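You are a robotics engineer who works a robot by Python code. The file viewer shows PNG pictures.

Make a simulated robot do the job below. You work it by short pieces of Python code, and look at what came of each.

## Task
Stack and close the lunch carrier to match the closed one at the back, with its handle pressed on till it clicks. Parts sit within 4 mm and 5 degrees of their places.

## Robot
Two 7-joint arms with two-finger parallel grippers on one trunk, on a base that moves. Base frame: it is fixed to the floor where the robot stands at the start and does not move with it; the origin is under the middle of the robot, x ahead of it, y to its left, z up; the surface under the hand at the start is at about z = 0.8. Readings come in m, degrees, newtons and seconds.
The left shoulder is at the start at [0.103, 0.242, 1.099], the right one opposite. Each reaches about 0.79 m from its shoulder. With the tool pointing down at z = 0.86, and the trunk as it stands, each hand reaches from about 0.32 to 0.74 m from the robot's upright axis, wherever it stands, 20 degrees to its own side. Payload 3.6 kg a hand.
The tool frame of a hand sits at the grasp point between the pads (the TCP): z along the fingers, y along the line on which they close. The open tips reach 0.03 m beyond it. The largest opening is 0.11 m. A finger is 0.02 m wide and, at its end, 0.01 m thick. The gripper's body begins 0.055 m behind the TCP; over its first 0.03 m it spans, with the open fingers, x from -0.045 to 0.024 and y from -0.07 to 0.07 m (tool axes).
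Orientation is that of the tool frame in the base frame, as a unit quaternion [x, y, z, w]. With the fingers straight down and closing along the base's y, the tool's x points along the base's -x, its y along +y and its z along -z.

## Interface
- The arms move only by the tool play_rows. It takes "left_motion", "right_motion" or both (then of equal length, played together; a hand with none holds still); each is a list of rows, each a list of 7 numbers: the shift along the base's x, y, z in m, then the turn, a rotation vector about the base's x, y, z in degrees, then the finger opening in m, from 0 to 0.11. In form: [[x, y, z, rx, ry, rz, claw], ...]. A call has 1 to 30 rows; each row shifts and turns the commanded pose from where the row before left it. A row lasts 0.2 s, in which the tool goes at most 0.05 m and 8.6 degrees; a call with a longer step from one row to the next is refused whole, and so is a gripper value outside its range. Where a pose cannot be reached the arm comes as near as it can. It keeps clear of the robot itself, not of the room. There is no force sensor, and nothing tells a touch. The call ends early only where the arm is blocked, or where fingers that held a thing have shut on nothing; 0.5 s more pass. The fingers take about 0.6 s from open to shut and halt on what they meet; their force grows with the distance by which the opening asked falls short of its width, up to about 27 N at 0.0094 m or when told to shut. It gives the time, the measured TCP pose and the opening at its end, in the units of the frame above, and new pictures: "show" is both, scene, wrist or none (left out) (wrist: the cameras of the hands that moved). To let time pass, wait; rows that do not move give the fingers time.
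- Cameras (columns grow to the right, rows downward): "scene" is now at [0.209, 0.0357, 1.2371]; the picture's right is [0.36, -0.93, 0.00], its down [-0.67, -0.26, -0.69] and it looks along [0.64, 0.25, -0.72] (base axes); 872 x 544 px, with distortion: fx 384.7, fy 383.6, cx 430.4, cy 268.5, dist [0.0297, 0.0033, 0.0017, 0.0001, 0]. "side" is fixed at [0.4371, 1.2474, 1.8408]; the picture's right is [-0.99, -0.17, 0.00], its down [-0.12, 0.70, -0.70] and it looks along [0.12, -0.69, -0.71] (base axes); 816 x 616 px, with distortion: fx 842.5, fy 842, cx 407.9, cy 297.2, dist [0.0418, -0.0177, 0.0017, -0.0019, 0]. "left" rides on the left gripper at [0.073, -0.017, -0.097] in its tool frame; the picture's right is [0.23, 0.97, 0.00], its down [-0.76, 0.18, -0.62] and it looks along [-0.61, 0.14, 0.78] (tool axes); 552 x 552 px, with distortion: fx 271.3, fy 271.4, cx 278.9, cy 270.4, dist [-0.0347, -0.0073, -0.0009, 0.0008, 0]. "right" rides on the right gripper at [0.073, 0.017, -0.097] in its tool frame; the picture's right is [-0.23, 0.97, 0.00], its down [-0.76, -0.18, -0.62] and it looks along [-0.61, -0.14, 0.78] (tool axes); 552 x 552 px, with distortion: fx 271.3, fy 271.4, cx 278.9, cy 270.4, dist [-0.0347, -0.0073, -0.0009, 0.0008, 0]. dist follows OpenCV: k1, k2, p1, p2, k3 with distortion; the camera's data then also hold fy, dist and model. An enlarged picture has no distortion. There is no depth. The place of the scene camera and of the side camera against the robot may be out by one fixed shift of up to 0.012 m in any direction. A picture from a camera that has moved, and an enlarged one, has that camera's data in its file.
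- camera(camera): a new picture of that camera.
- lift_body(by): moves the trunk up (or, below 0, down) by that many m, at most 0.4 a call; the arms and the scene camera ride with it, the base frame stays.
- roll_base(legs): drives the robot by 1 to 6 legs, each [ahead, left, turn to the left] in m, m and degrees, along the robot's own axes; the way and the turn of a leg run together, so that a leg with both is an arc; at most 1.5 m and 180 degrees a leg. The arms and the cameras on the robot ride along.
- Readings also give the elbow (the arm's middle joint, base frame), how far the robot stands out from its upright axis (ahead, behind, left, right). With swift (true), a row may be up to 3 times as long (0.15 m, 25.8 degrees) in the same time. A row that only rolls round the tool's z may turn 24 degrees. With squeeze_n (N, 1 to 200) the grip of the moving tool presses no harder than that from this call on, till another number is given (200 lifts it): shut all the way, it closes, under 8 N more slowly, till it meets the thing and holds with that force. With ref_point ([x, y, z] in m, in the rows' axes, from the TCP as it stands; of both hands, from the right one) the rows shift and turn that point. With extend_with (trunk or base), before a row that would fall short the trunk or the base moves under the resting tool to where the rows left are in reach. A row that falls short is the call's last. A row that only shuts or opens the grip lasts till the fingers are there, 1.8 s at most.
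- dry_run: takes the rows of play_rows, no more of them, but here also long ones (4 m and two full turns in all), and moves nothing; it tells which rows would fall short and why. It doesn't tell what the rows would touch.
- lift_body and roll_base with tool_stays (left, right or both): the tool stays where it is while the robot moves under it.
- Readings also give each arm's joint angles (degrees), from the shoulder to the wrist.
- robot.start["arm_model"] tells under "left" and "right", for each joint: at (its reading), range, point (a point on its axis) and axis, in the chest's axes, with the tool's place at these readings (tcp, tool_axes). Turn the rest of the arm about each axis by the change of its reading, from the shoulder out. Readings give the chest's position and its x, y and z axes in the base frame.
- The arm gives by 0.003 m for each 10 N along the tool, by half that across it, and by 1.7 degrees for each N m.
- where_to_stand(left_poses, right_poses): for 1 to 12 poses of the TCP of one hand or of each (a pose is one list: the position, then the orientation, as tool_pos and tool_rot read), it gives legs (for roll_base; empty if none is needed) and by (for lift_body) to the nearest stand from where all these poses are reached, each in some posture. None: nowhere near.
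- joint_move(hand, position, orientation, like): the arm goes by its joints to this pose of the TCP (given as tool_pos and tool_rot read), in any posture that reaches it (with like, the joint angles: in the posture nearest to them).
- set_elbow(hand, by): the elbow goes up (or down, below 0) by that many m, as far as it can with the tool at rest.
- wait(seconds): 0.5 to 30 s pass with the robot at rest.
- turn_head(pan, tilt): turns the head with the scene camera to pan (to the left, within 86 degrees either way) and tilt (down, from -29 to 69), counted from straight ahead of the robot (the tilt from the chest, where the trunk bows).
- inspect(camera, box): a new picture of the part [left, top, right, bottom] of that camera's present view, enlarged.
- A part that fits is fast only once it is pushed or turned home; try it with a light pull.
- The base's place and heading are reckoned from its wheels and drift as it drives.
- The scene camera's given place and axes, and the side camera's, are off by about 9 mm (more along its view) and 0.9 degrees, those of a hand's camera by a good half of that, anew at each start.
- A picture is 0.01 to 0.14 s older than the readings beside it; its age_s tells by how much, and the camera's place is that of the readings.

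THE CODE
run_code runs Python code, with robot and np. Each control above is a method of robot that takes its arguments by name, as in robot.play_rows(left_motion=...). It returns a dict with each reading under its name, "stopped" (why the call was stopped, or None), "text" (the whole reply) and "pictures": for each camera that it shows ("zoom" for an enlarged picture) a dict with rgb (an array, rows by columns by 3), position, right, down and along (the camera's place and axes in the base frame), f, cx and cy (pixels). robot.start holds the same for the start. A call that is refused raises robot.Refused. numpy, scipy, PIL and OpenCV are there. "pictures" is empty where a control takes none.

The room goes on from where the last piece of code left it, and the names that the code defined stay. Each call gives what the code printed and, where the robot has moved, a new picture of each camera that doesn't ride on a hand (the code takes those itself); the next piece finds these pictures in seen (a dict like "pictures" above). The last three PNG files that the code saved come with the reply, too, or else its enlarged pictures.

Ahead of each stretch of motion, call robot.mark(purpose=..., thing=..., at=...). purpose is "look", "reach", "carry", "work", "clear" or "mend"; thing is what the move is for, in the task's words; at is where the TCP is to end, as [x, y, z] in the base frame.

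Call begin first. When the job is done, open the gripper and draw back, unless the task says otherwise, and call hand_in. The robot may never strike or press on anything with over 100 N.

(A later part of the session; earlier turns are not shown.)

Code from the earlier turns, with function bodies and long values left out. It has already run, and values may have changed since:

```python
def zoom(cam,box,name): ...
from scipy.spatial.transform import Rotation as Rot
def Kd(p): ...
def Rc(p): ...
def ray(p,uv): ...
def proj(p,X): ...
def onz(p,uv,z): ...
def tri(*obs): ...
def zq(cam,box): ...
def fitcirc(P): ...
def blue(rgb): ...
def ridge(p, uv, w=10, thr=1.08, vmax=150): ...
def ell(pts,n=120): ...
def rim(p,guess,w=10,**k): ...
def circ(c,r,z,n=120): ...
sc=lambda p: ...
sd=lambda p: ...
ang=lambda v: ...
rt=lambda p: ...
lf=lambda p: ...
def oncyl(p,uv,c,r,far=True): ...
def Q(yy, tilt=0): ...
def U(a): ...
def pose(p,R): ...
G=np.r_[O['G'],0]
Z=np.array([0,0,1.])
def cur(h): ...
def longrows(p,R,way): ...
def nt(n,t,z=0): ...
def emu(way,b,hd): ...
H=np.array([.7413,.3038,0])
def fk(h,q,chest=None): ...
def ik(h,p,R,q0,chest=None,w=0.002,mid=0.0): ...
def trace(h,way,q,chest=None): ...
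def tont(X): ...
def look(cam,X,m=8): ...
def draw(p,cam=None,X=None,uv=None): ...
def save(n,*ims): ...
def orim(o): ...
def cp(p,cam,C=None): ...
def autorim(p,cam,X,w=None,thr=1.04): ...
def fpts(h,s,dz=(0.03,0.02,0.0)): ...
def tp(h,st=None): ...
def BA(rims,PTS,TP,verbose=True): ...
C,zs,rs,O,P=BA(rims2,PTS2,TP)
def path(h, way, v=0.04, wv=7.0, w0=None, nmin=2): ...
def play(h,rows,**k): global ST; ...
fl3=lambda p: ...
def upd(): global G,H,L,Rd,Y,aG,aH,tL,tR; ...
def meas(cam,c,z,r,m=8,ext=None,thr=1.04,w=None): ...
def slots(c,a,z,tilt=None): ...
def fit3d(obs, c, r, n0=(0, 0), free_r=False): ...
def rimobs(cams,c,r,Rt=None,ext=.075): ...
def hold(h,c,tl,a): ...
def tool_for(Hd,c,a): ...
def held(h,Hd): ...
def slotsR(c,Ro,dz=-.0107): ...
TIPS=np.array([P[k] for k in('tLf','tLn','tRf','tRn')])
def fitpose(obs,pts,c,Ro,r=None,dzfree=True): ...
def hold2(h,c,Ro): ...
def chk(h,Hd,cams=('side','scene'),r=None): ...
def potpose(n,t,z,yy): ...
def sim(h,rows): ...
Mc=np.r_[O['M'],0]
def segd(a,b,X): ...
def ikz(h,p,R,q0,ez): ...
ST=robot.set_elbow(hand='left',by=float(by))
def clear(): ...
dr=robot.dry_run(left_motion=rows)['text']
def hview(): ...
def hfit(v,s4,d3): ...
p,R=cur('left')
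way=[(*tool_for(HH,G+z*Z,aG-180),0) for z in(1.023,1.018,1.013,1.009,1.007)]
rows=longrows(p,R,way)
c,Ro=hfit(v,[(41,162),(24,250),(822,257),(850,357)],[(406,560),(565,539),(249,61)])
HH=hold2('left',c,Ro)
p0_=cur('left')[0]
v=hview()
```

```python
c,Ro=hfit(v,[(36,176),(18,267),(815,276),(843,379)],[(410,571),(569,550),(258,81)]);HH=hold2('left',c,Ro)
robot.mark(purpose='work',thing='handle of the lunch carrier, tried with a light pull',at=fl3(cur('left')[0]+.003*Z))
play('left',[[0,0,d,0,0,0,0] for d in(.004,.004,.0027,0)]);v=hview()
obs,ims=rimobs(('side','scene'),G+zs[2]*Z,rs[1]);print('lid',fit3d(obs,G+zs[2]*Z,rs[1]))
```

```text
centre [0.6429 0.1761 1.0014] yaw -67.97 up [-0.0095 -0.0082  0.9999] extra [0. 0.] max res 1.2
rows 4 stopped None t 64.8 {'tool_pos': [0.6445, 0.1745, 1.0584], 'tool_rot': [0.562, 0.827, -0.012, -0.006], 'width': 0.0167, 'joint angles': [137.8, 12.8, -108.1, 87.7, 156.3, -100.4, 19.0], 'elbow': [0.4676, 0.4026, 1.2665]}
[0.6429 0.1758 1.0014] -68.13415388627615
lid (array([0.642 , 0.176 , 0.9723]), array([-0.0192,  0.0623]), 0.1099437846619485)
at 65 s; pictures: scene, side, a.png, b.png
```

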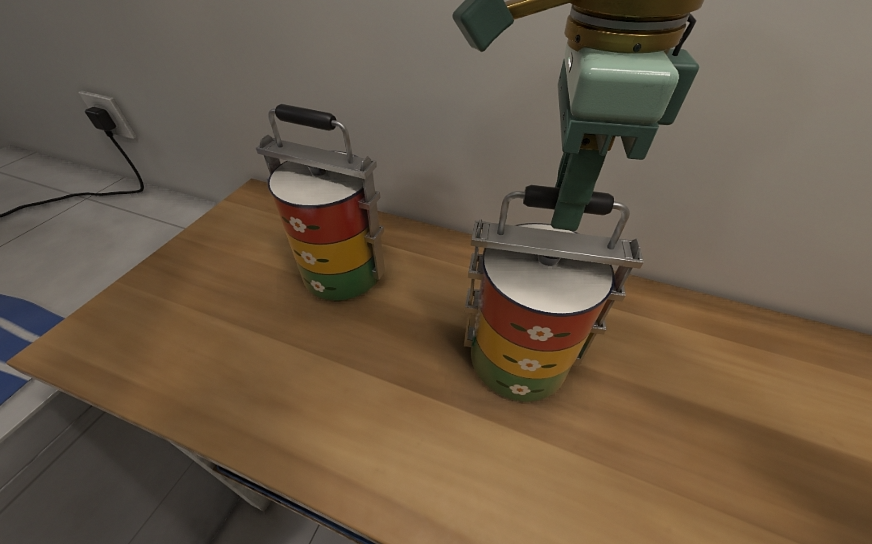

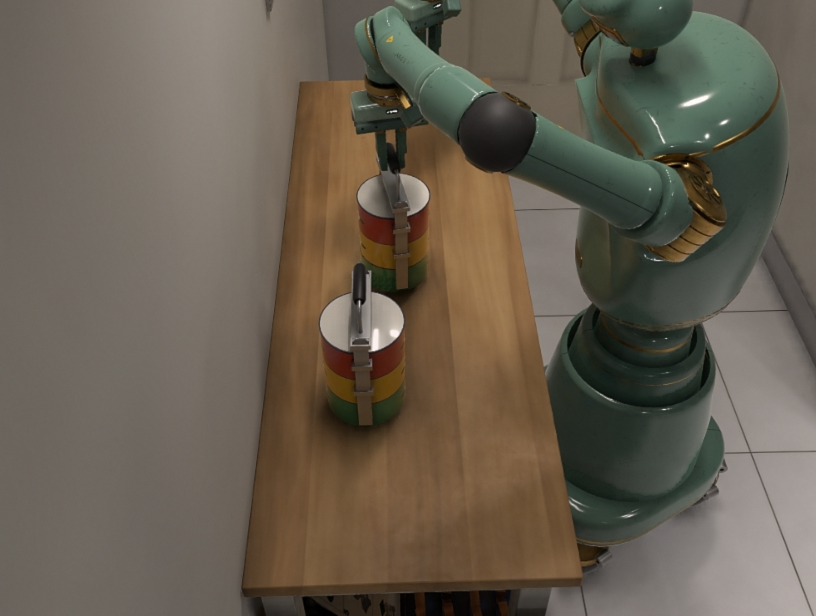

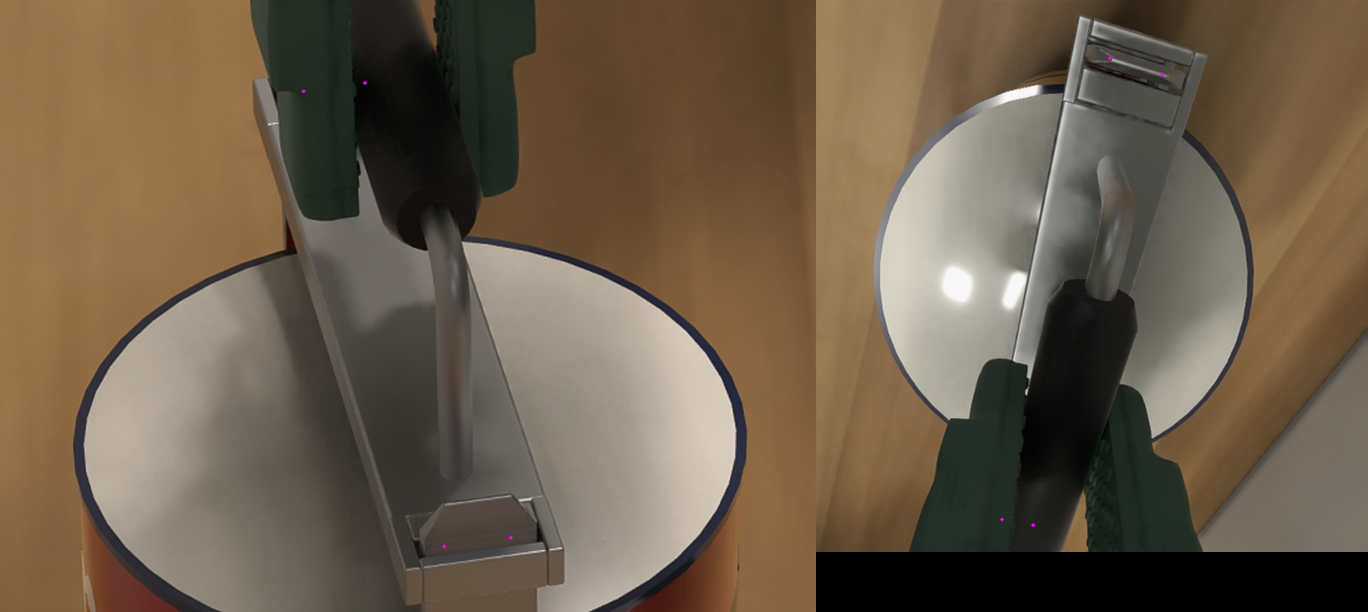

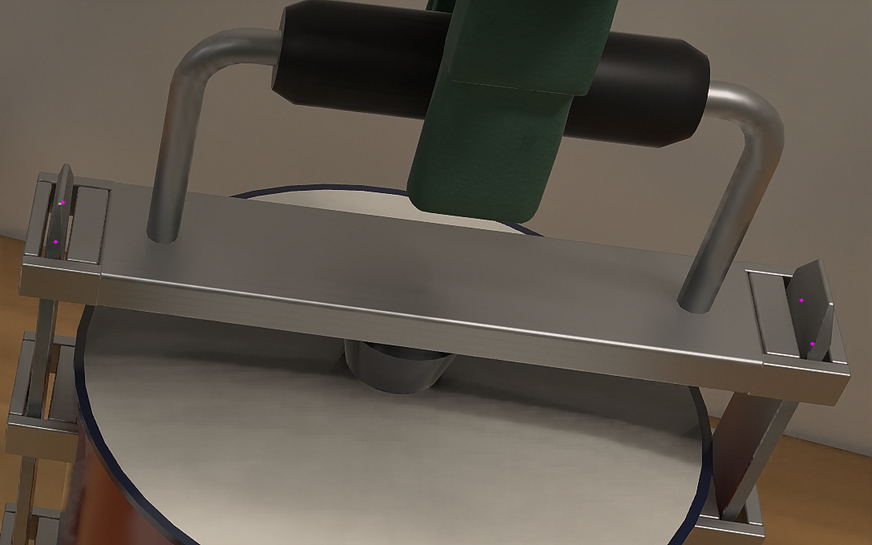

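```python
play('left',[[0,0,.003,0,0,0,0],[0,0,0,0,0,0,0]]);v=hview()
obs,ims=rimobs(('side','scene'),G+zs[2]*Z,rs[1]);print('lid',fit3d(obs,G+zs[2]*Z,rs[1]))
```

```text
rows 2 stopped None t 65.6 {'tool_pos': [0.6453, 0.1743, 1.0646], 'tool_rot': [0.563, 0.827, -0.012, -0.006], 'width': 0.0167, 'joint angles': [138.2, 12.6, -107.9, 86.9, 157.4, -101.4, 18.9], 'elbow': [0.469, 0.4016, 1.2691]}
[0.6437 0.1756 1.0076] -68.22886991198375
lid (array([0.6422, 0.1758, 0.9722]), array([-0.0642,  0.0963]), 0.08036156046333492)
at 66 s; pictures: scene, side, a.png, b.png
```

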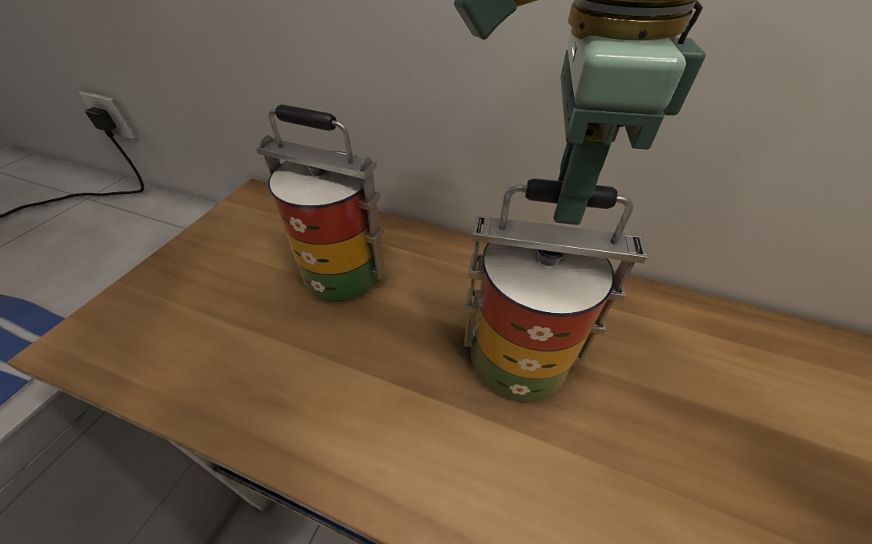

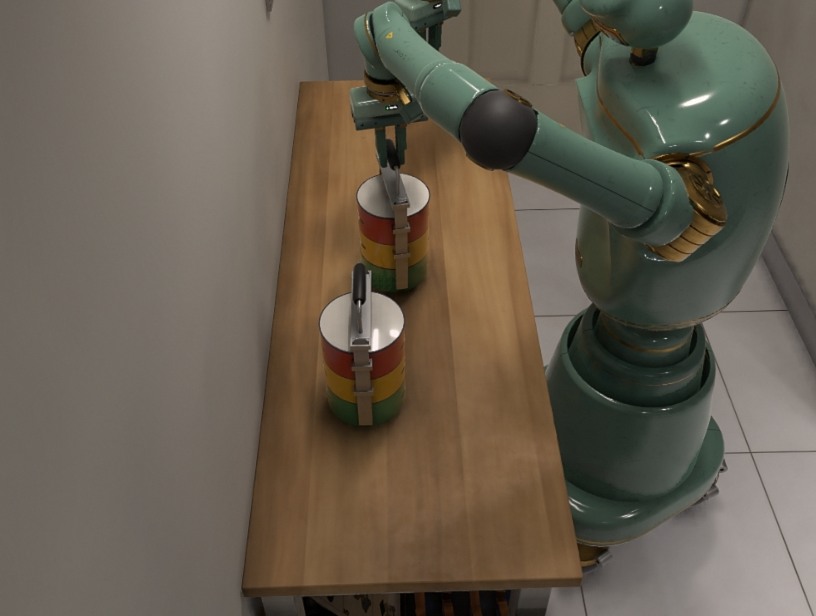

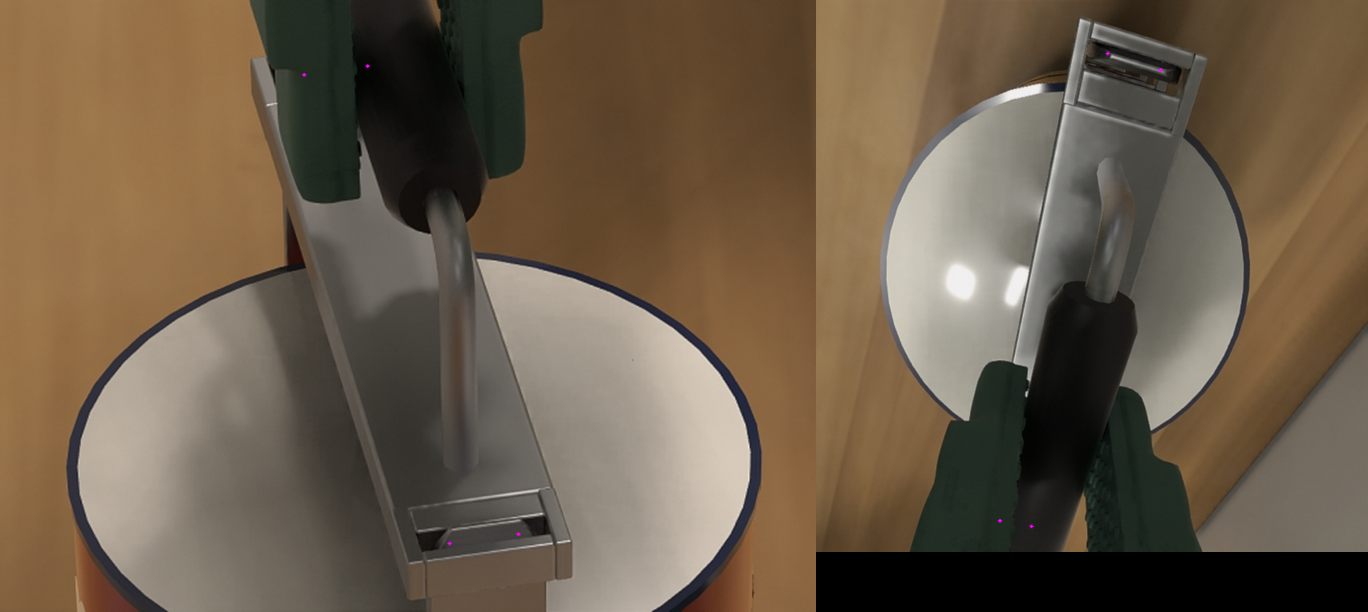

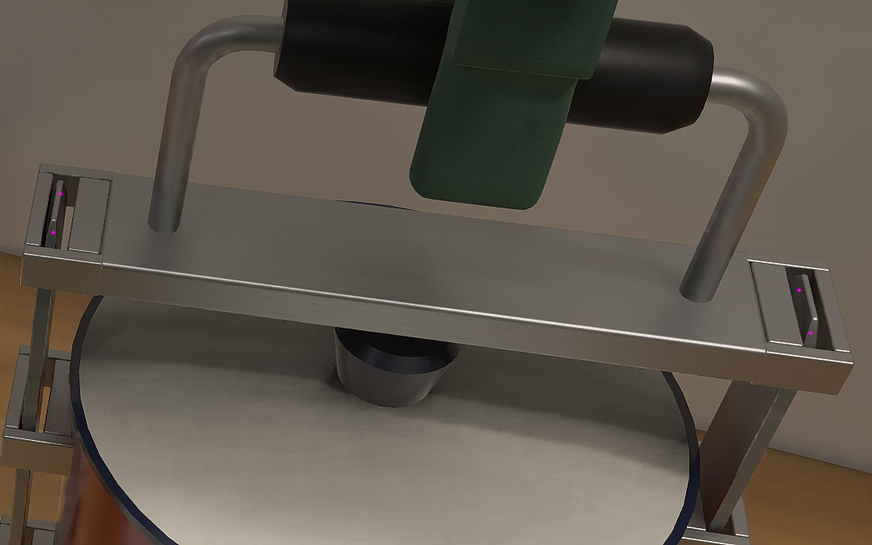

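```python
c,Ro=hfit(v,[(40,163),(22,250),(825,262),(853,363)],[(411,564),(572,543),(252,59)]);HH=hold2('left',c,Ro)
robot.mark(purpose='mend',thing='handle of the lunch carrier, lifted clear after the pull freed it',at=fl3(cur('left')[0]+.02*Z))
play('left',[[0,0,.006,0,0,0,0],[0,0,.009,0,0,0,0],[0,0,.005,0,0,0,0]]);v=hview()
```

```text
centre [0.6431 0.1754 1.0083] yaw -68.04 up [-0.0001 -0.0037  1.    ] extra [-0.  0.] max res 0.85
rows 3 stopped None t 66.5 {'tool_pos': [0.6439, 0.174, 1.0863], 'tool_rot': [0.561, 0.828, -0.01, -0.005], 'width': 0.0167, 'joint angles': [140.1, 12.2, -107.4, 84.8, 160.7, -104.5, 19.1], 'elbow': [0.461, 0.4019, 1.2785]}
[0.6419 0.1752 1.03  ] -67.78767705784836
at 67 s; pictures: scene, side, a.png, b.png
```

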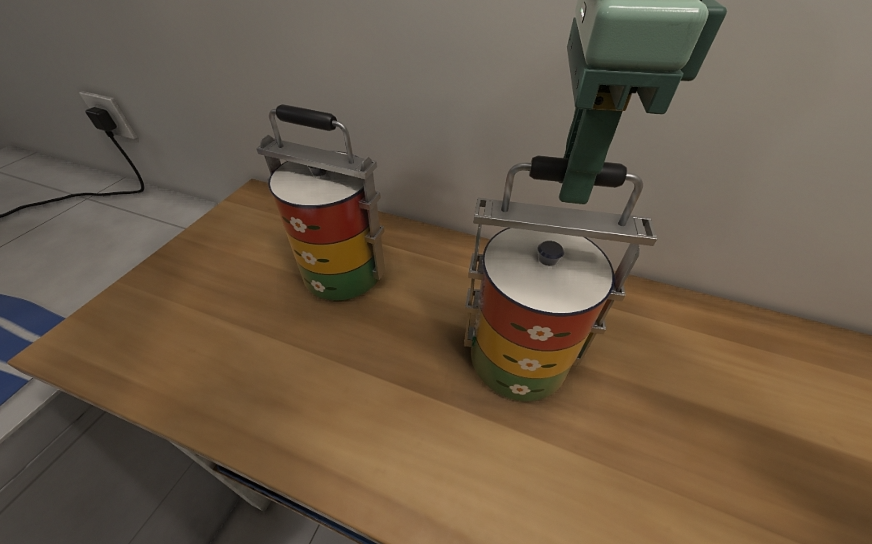

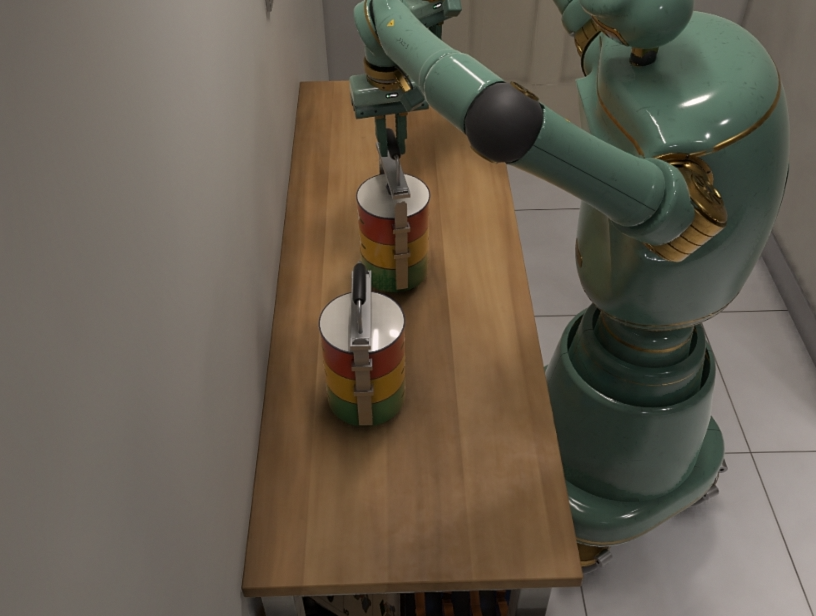

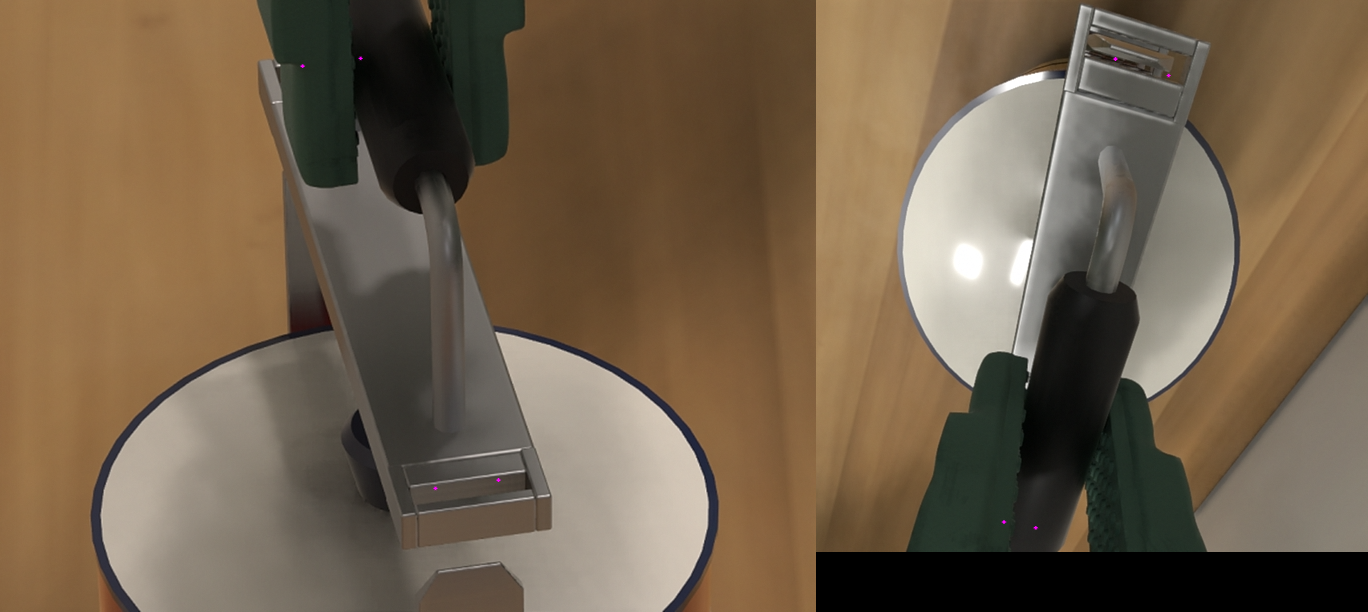

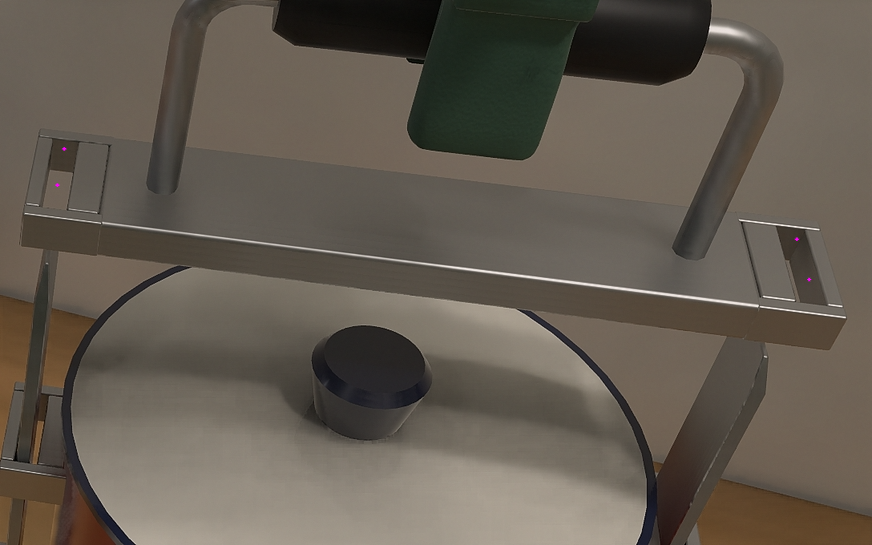

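```python
c,Ro=hfit(v,[(39,128),(22,213),(817,221),(846,318)],[(402,516),(552,497),(259,62)]);HH=hold2('left',c,Ro)
e=(G-c)[:2];gap=c[2]-1.0014;print(e,gap)
robot.mark(purpose='mend',thing='handle of the lunch carrier, pressed on again till it clicks',at=fl3(cur('left')[0]-gap*Z))
play('left',[[e[0],e[1],-.005,0,0,0,0]]+[[0,0,-d,0,0,0,0] for d in(.006,.006,.005,gap-.022,.004,.003,.002,0,0)]);v=hview()
```

```text
centre [0.6424 0.1756 1.0287] yaw -68.02 up [-0.0107 -0.0086  0.9999] extra [-0.      0.0001] max res 1.13
[0.0003 0.    ] 0.02728993548739611
rows 10 stopped None t 68.6 {'tool_pos': [0.6439, 0.1749, 1.0591], 'tool_rot': [0.561, 0.828, -0.011, -0.003], 'width': 0.0167, 'joint angles': [137.1, 12.9, -107.6, 87.6, 155.7, -100.7, 19.2], 'elbow': [0.4721, 0.4032, 1.262]}
[0.6425 0.1763 1.0015] -68.02205665471503
at 69 s; pictures: scene, side, a.png, b.png
```

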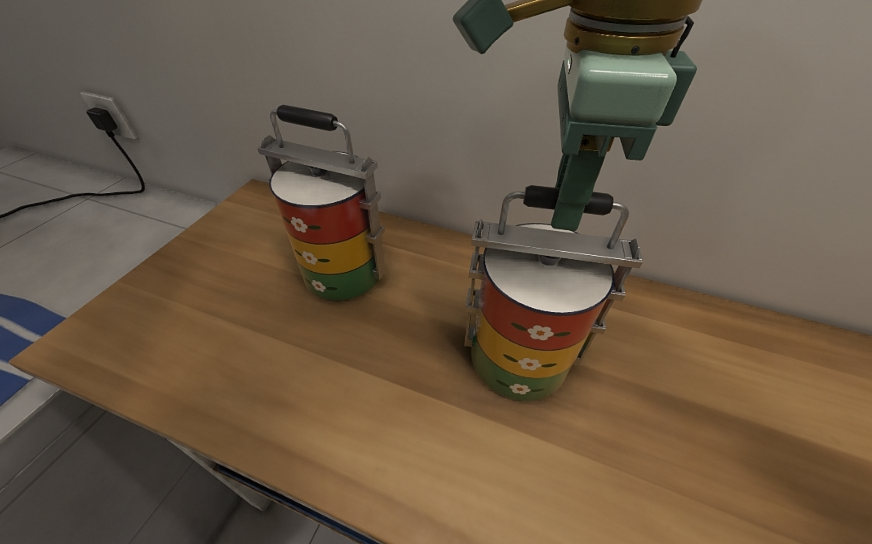

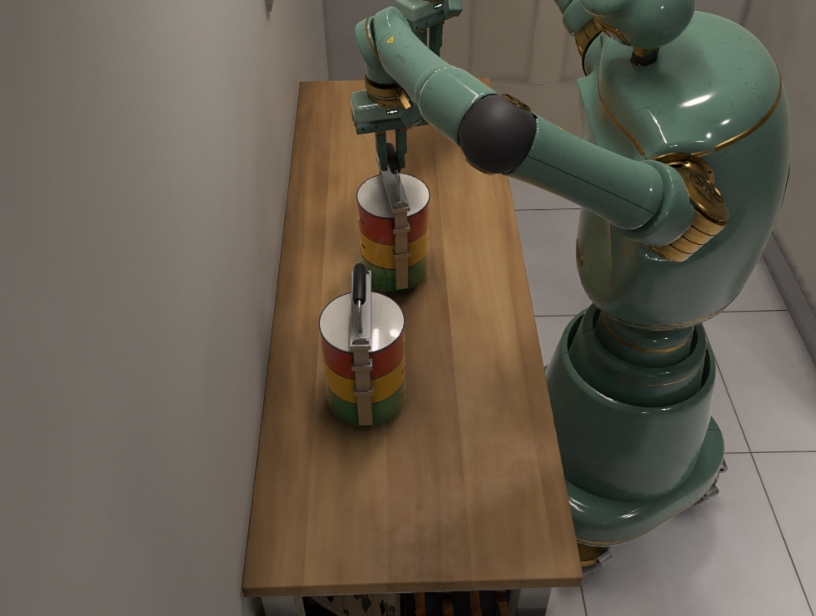

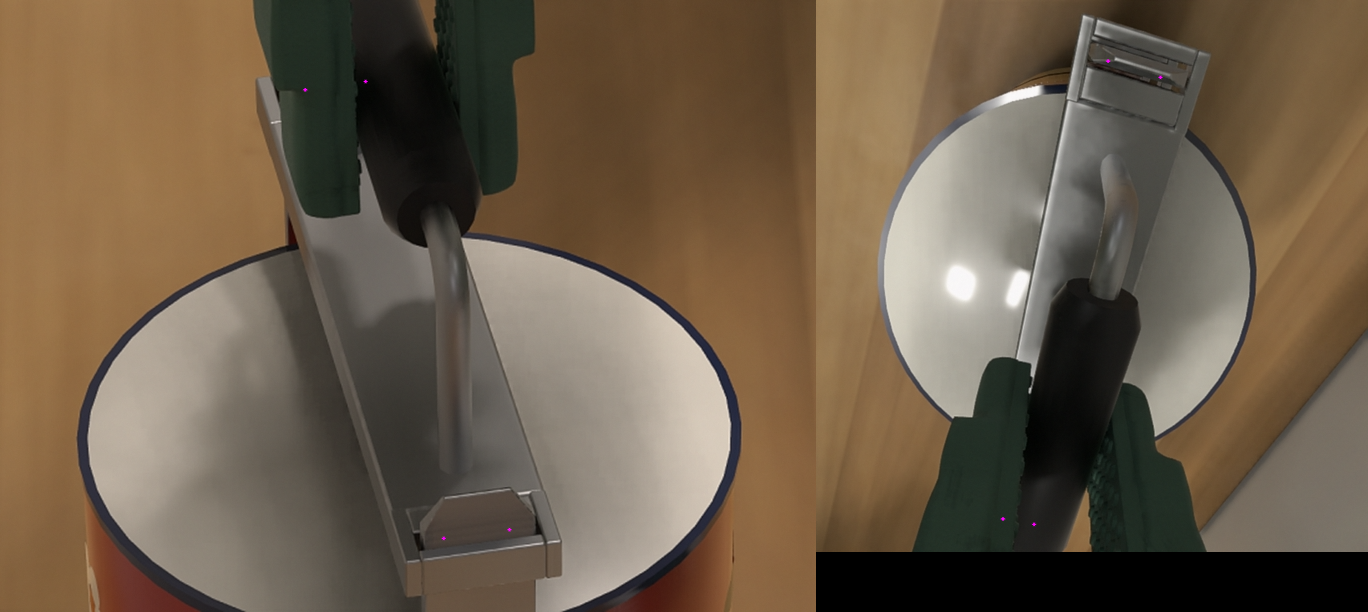

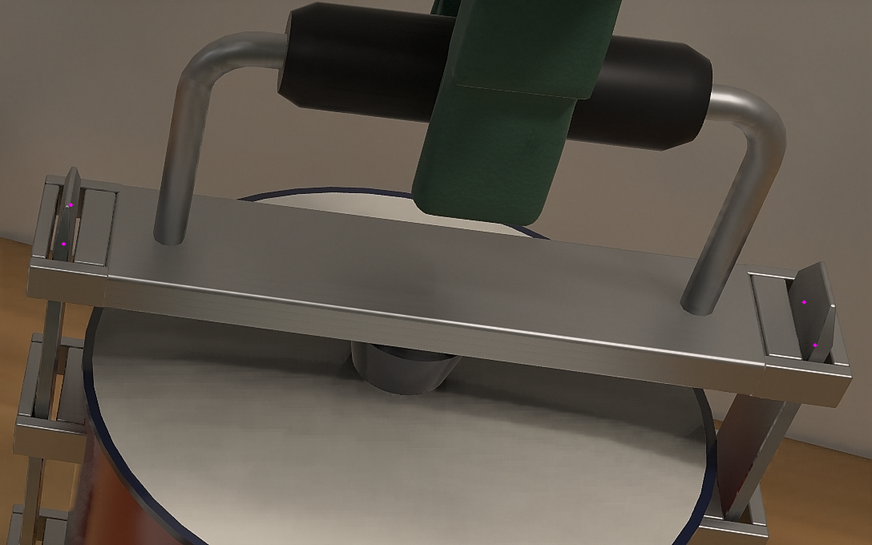

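```python
c,Ro=hfit(v,[(46,175),(29,266),(824,274),(851,377)],[(406,563),(562,542),(256,79)]);HH=hold2('left',c,Ro)
robot.mark(purpose='work',thing='handle of the lunch carrier, tried with a light pull',at=fl3(cur('left')[0]))
play('left',[[0,0,d,0,0,0,0] for d in(.005,.004,.0027,0)]);v=hview()
```

```text
centre [0.6429 0.1761 1.0016] yaw -67.99 up [-0.0114 -0.0072  0.9999] extra [ 0. -0.] max res 1.08
rows 4 stopped None t 69.6 {'tool_pos': [0.6441, 0.1748, 1.0592], 'tool_rot': [0.562, 0.827, -0.011, -0.006], 'width': 0.0167, 'joint angles': [137.3, 13.0, -107.5, 87.7, 156.0, -100.9, 19.5], 'elbow': [0.4672, 0.4046, 1.2643]}
[0.6428 0.1762 1.0017] -68.14899506444868
at 70 s; pictures: scene, side, a.png, b.png
```

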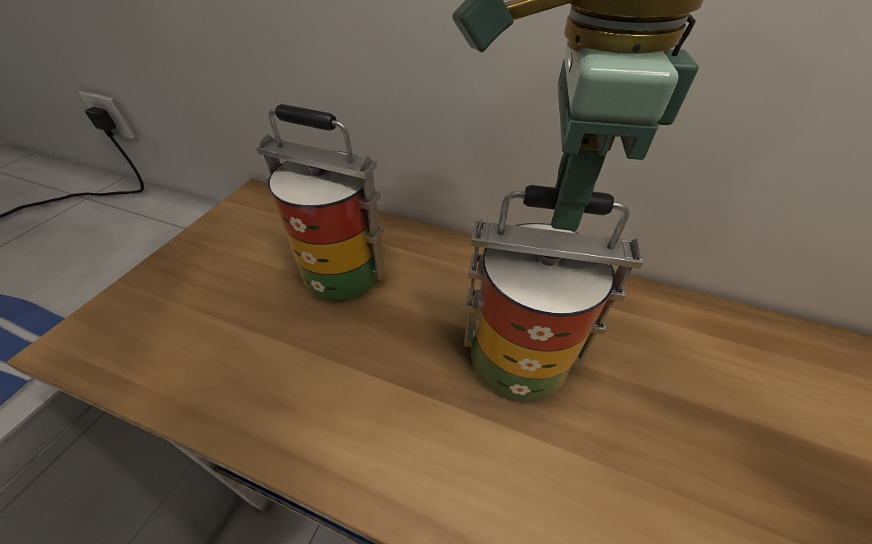

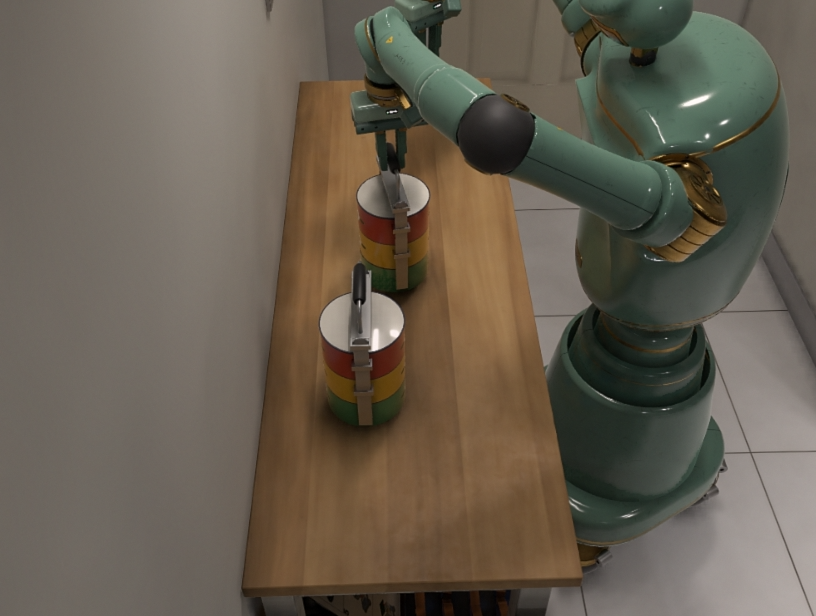

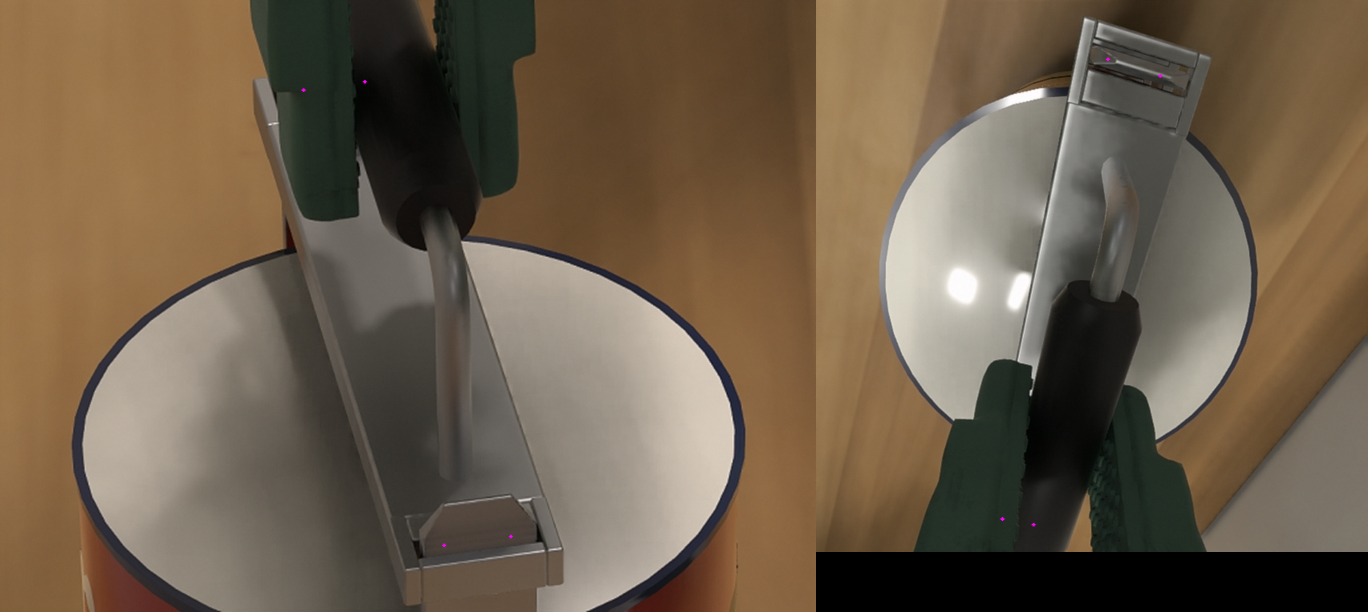

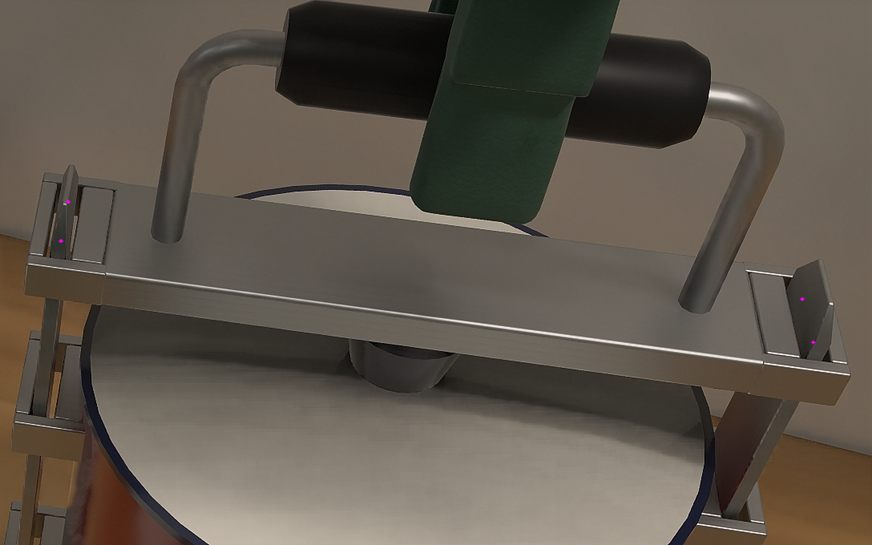

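```python
c,Ro=hfit(v,[(43,173),(26,263),(822,271),(850,375)],[(405,571),(563,549),(253,81)])
p,R=cur('left');pk=nt(.54,.20,1.11)
rows=path('left',[(p+.06*Z,R,.06),(p+.06*Z-.04*U(21),R,.06),(pk,Q(30),.06)],w0=.06)
print([ (tont(a)[0].round(3).tolist()) for a,_ in sim('left',rows)]);dr=robot.dry_run(left_motion=rows)['text'];print(dr)
if 'every row' in dr:
    robot.mark(purpose='clear',thing='handle of the lunch carrier',at=fl3(pk))
    play('left',[[0,0,-.0027,0,0,0,0],[0,0,0,0,0,0,.06]]+rows)
    for nm,cc in(('lid',G),('model lid',Mc)):
        obs,ims=rimobs(('side','scene'),cc+zs[2]*Z,rs[1]);print(nm,fit3d(obs,cc+zs[2]*Z,rs[1]))
    X=np.vstack([circ(G,.075,.8,12),circ(G,.075,1.06,12),circ(Mc,.075,.8,12),circ(Mc,.075,1.06,12)])
    save('a',look('scene',X)['rgb'],look('side',X)['rgb'])
    X=slotsR(G+1.0015*Z,Rot.from_euler('z',aG-180,degrees=True),0)
    v={cam:look(cam,np.vstack([X,TIPS,G+.975*Z]),m=5) for cam in('scene','side')};save('b',*[draw(v[k],k,X[[4,5,10,11]]) for k in v])
```

```text
centre [0.643  0.1761 1.0016] yaw -67.97 up [-0.0056 -0.006   1.    ] extra [-0.  0.] max res 1.08
[[0.665, 0.049, 1.07], [0.662, 0.048, 1.099], [0.638, 0.048, 1.119], [0.614, 0.075, 1.117], [0.594, 0.105, 1.116], [0.576, 0.137, 1.114], [0.558, 0.168, 1.112], [0.544, 0.192, 1.11], [0.54, 0.2, 1.11]]
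left hand would fall short: row 7, 8 (row 7: joint 5 at its end (1 is at the shoulder); short by 0.037 m and 2.0 degrees; another posture of the arm reaches the last pose; with extend_with the robot looks for a place from which the rows are in reach)
at 70 s; pictures: scene, side
```

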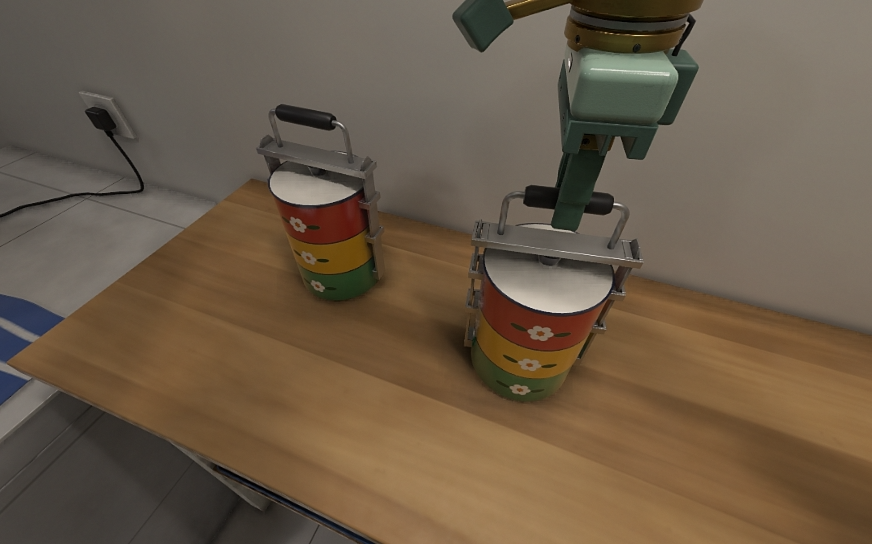

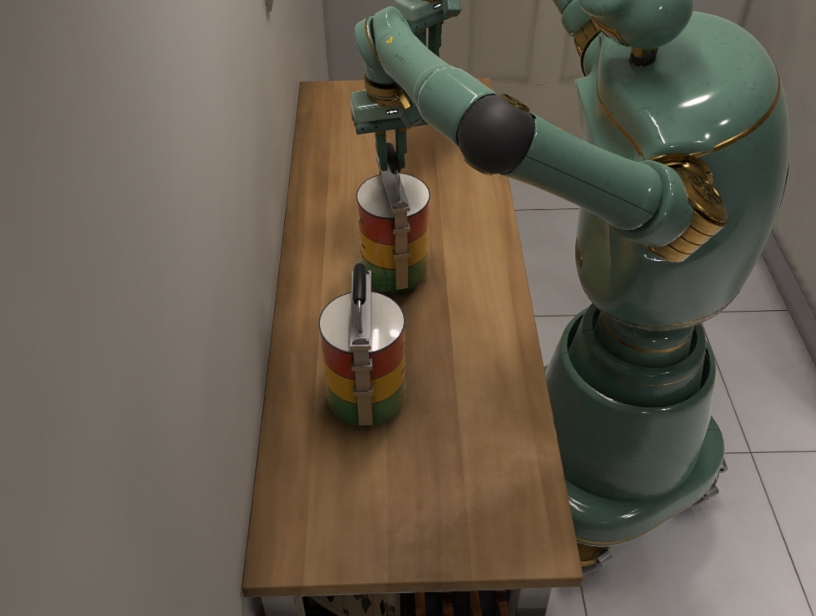

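```python
ok=None
for pk,Rk in [(nt(.55,.21,1.07),Q(30)),(nt(.55,.21,1.09),Rot.from_rotvec(10*U(-50),degrees=True)*Q(30)),(nt(.55,.21,1.09),Rot.from_rotvec(-10*U(-50),degrees=True)*Q(30)),(nt(.58,.17,1.08),Q(25))]:
    rows=path('left',[(p+.06*Z,R,.06),(p+.06*Z-.025*U(21)+.02*U(111),R,.06),(pk,Rk,.06)],w0=.06)
    dr=robot.dry_run(left_motion=rows)['text'];print(dr)
    if 'every row' in dr: ok=True;break
if ok:
    print([ (tont(a)[0].round(3).tolist()) for a,_ in sim('left',rows)])
    robot.mark(purpose='clear',thing='handle of the lunch carrier',at=fl3(pk))
    play('left',[[0,0,-.0027,0,0,0,0],[0,0,0,0,0,0,.06]]+rows)
    for nm,cc in(('lid',G),('model lid',Mc)):
        obs,ims=rimobs(('side','scene'),cc+zs[2]*Z,rs[1]);print(nm,fit3d(obs,cc+zs[2]*Z,rs[1]))
    X=np.vstack([circ(G,.075,.8,12),circ(G,.075,1.06,12),circ(Mc,.075,.8,12),circ(Mc,.075,1.06,12)])
    save('a',look('scene',X)['rgb'],look('side',X)['rgb'])
    X=slotsR(G+1.0015*Z,Rot.from_euler('z',aG-180,degrees=True),0)
    v={cam:look(cam,np.vstack([X,TIPS,G+.975*Z]),m=5) for cam in('scene','side')};save('b',*[draw(v[k],k,X[[4,5,10,11]]) for k in v])
```

```text
every row is in reach
[[0.665, 0.049, 1.07], [0.663, 0.05, 1.099], [0.644, 0.063, 1.118], [0.624, 0.092, 1.109], [0.605, 0.121, 1.1], [0.586, 0.151, 1.09], [0.568, 0.18, 1.08], [0.554, 0.203, 1.073], [0.55, 0.21, 1.07]]
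rows 11 stopped None t 72.3 {'tool_pos': [0.5005, 0.3103, 1.0688], 'tool_rot': [0.501, 0.866, -0.003, 0.003], 'width': 0.06, 'joint angles': [147.4, 48.6, -105.7, 126.5, 157.5, -106.8, 36.3], 'elbow': [0.3455, 0.5566, 1.2525]}
lid (array([0.6423, 0.1758, 0.9722]), array([-0.0514, -0.0032]), 0.11055176692999563)
model lid (array([0.6331, 0.4633, 0.9723]), array([-0.0301,  0.0036]), 0.2417875447944458)
at 72 s; pictures: scene, side, a.png, b.png
```

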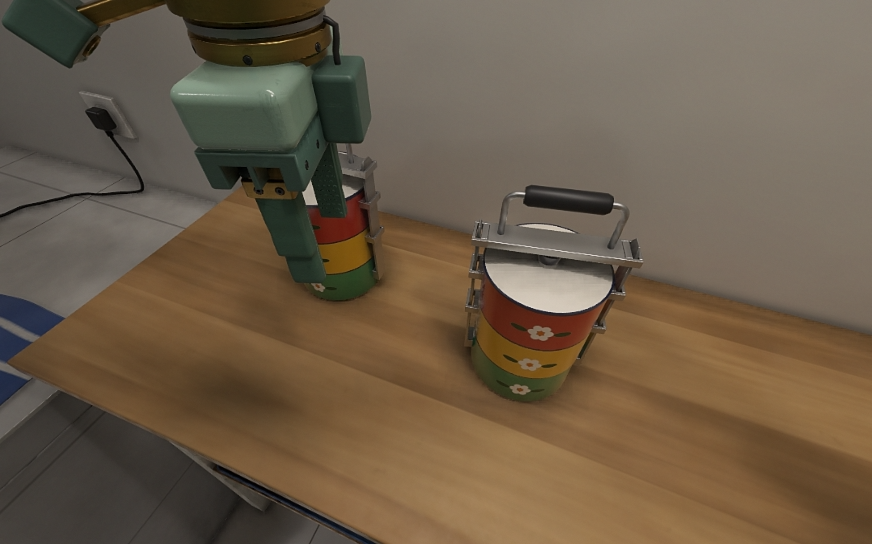

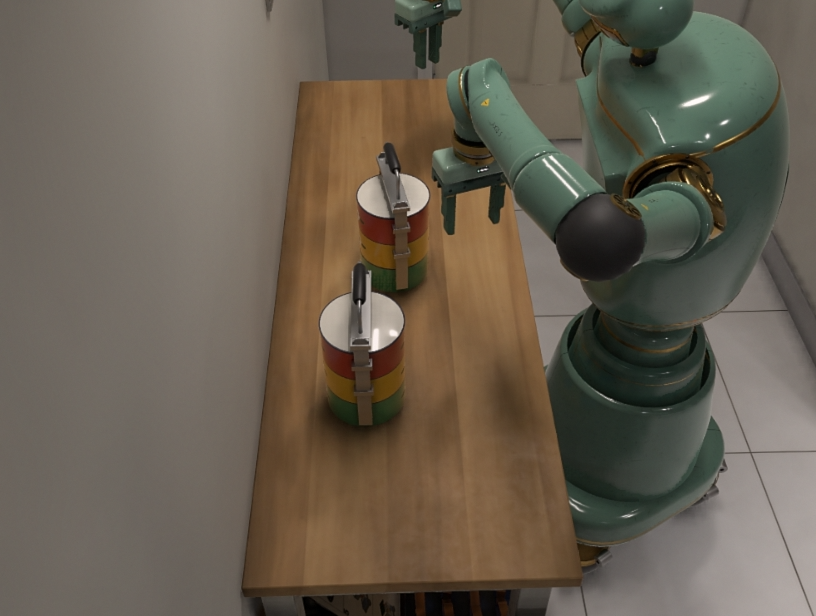

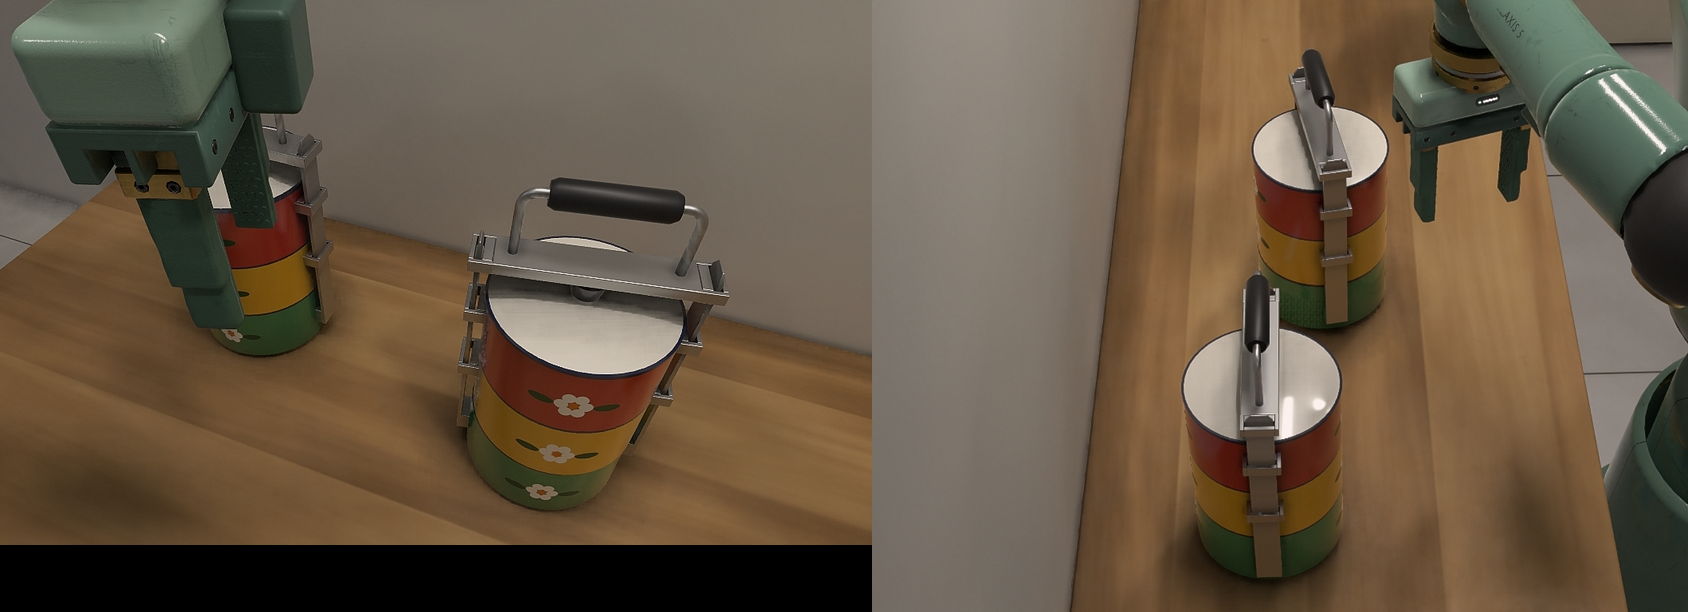

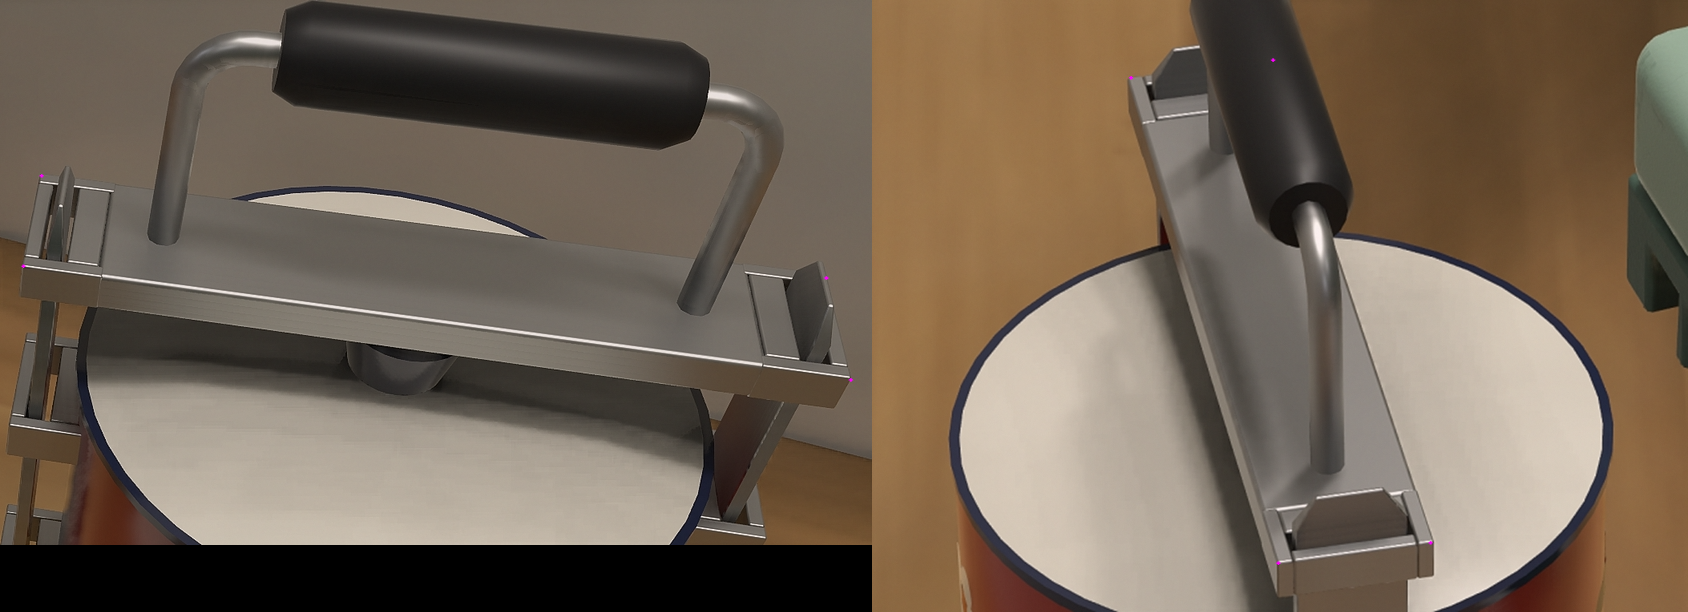

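Request:
hand_in()

```text
Handed in.
```

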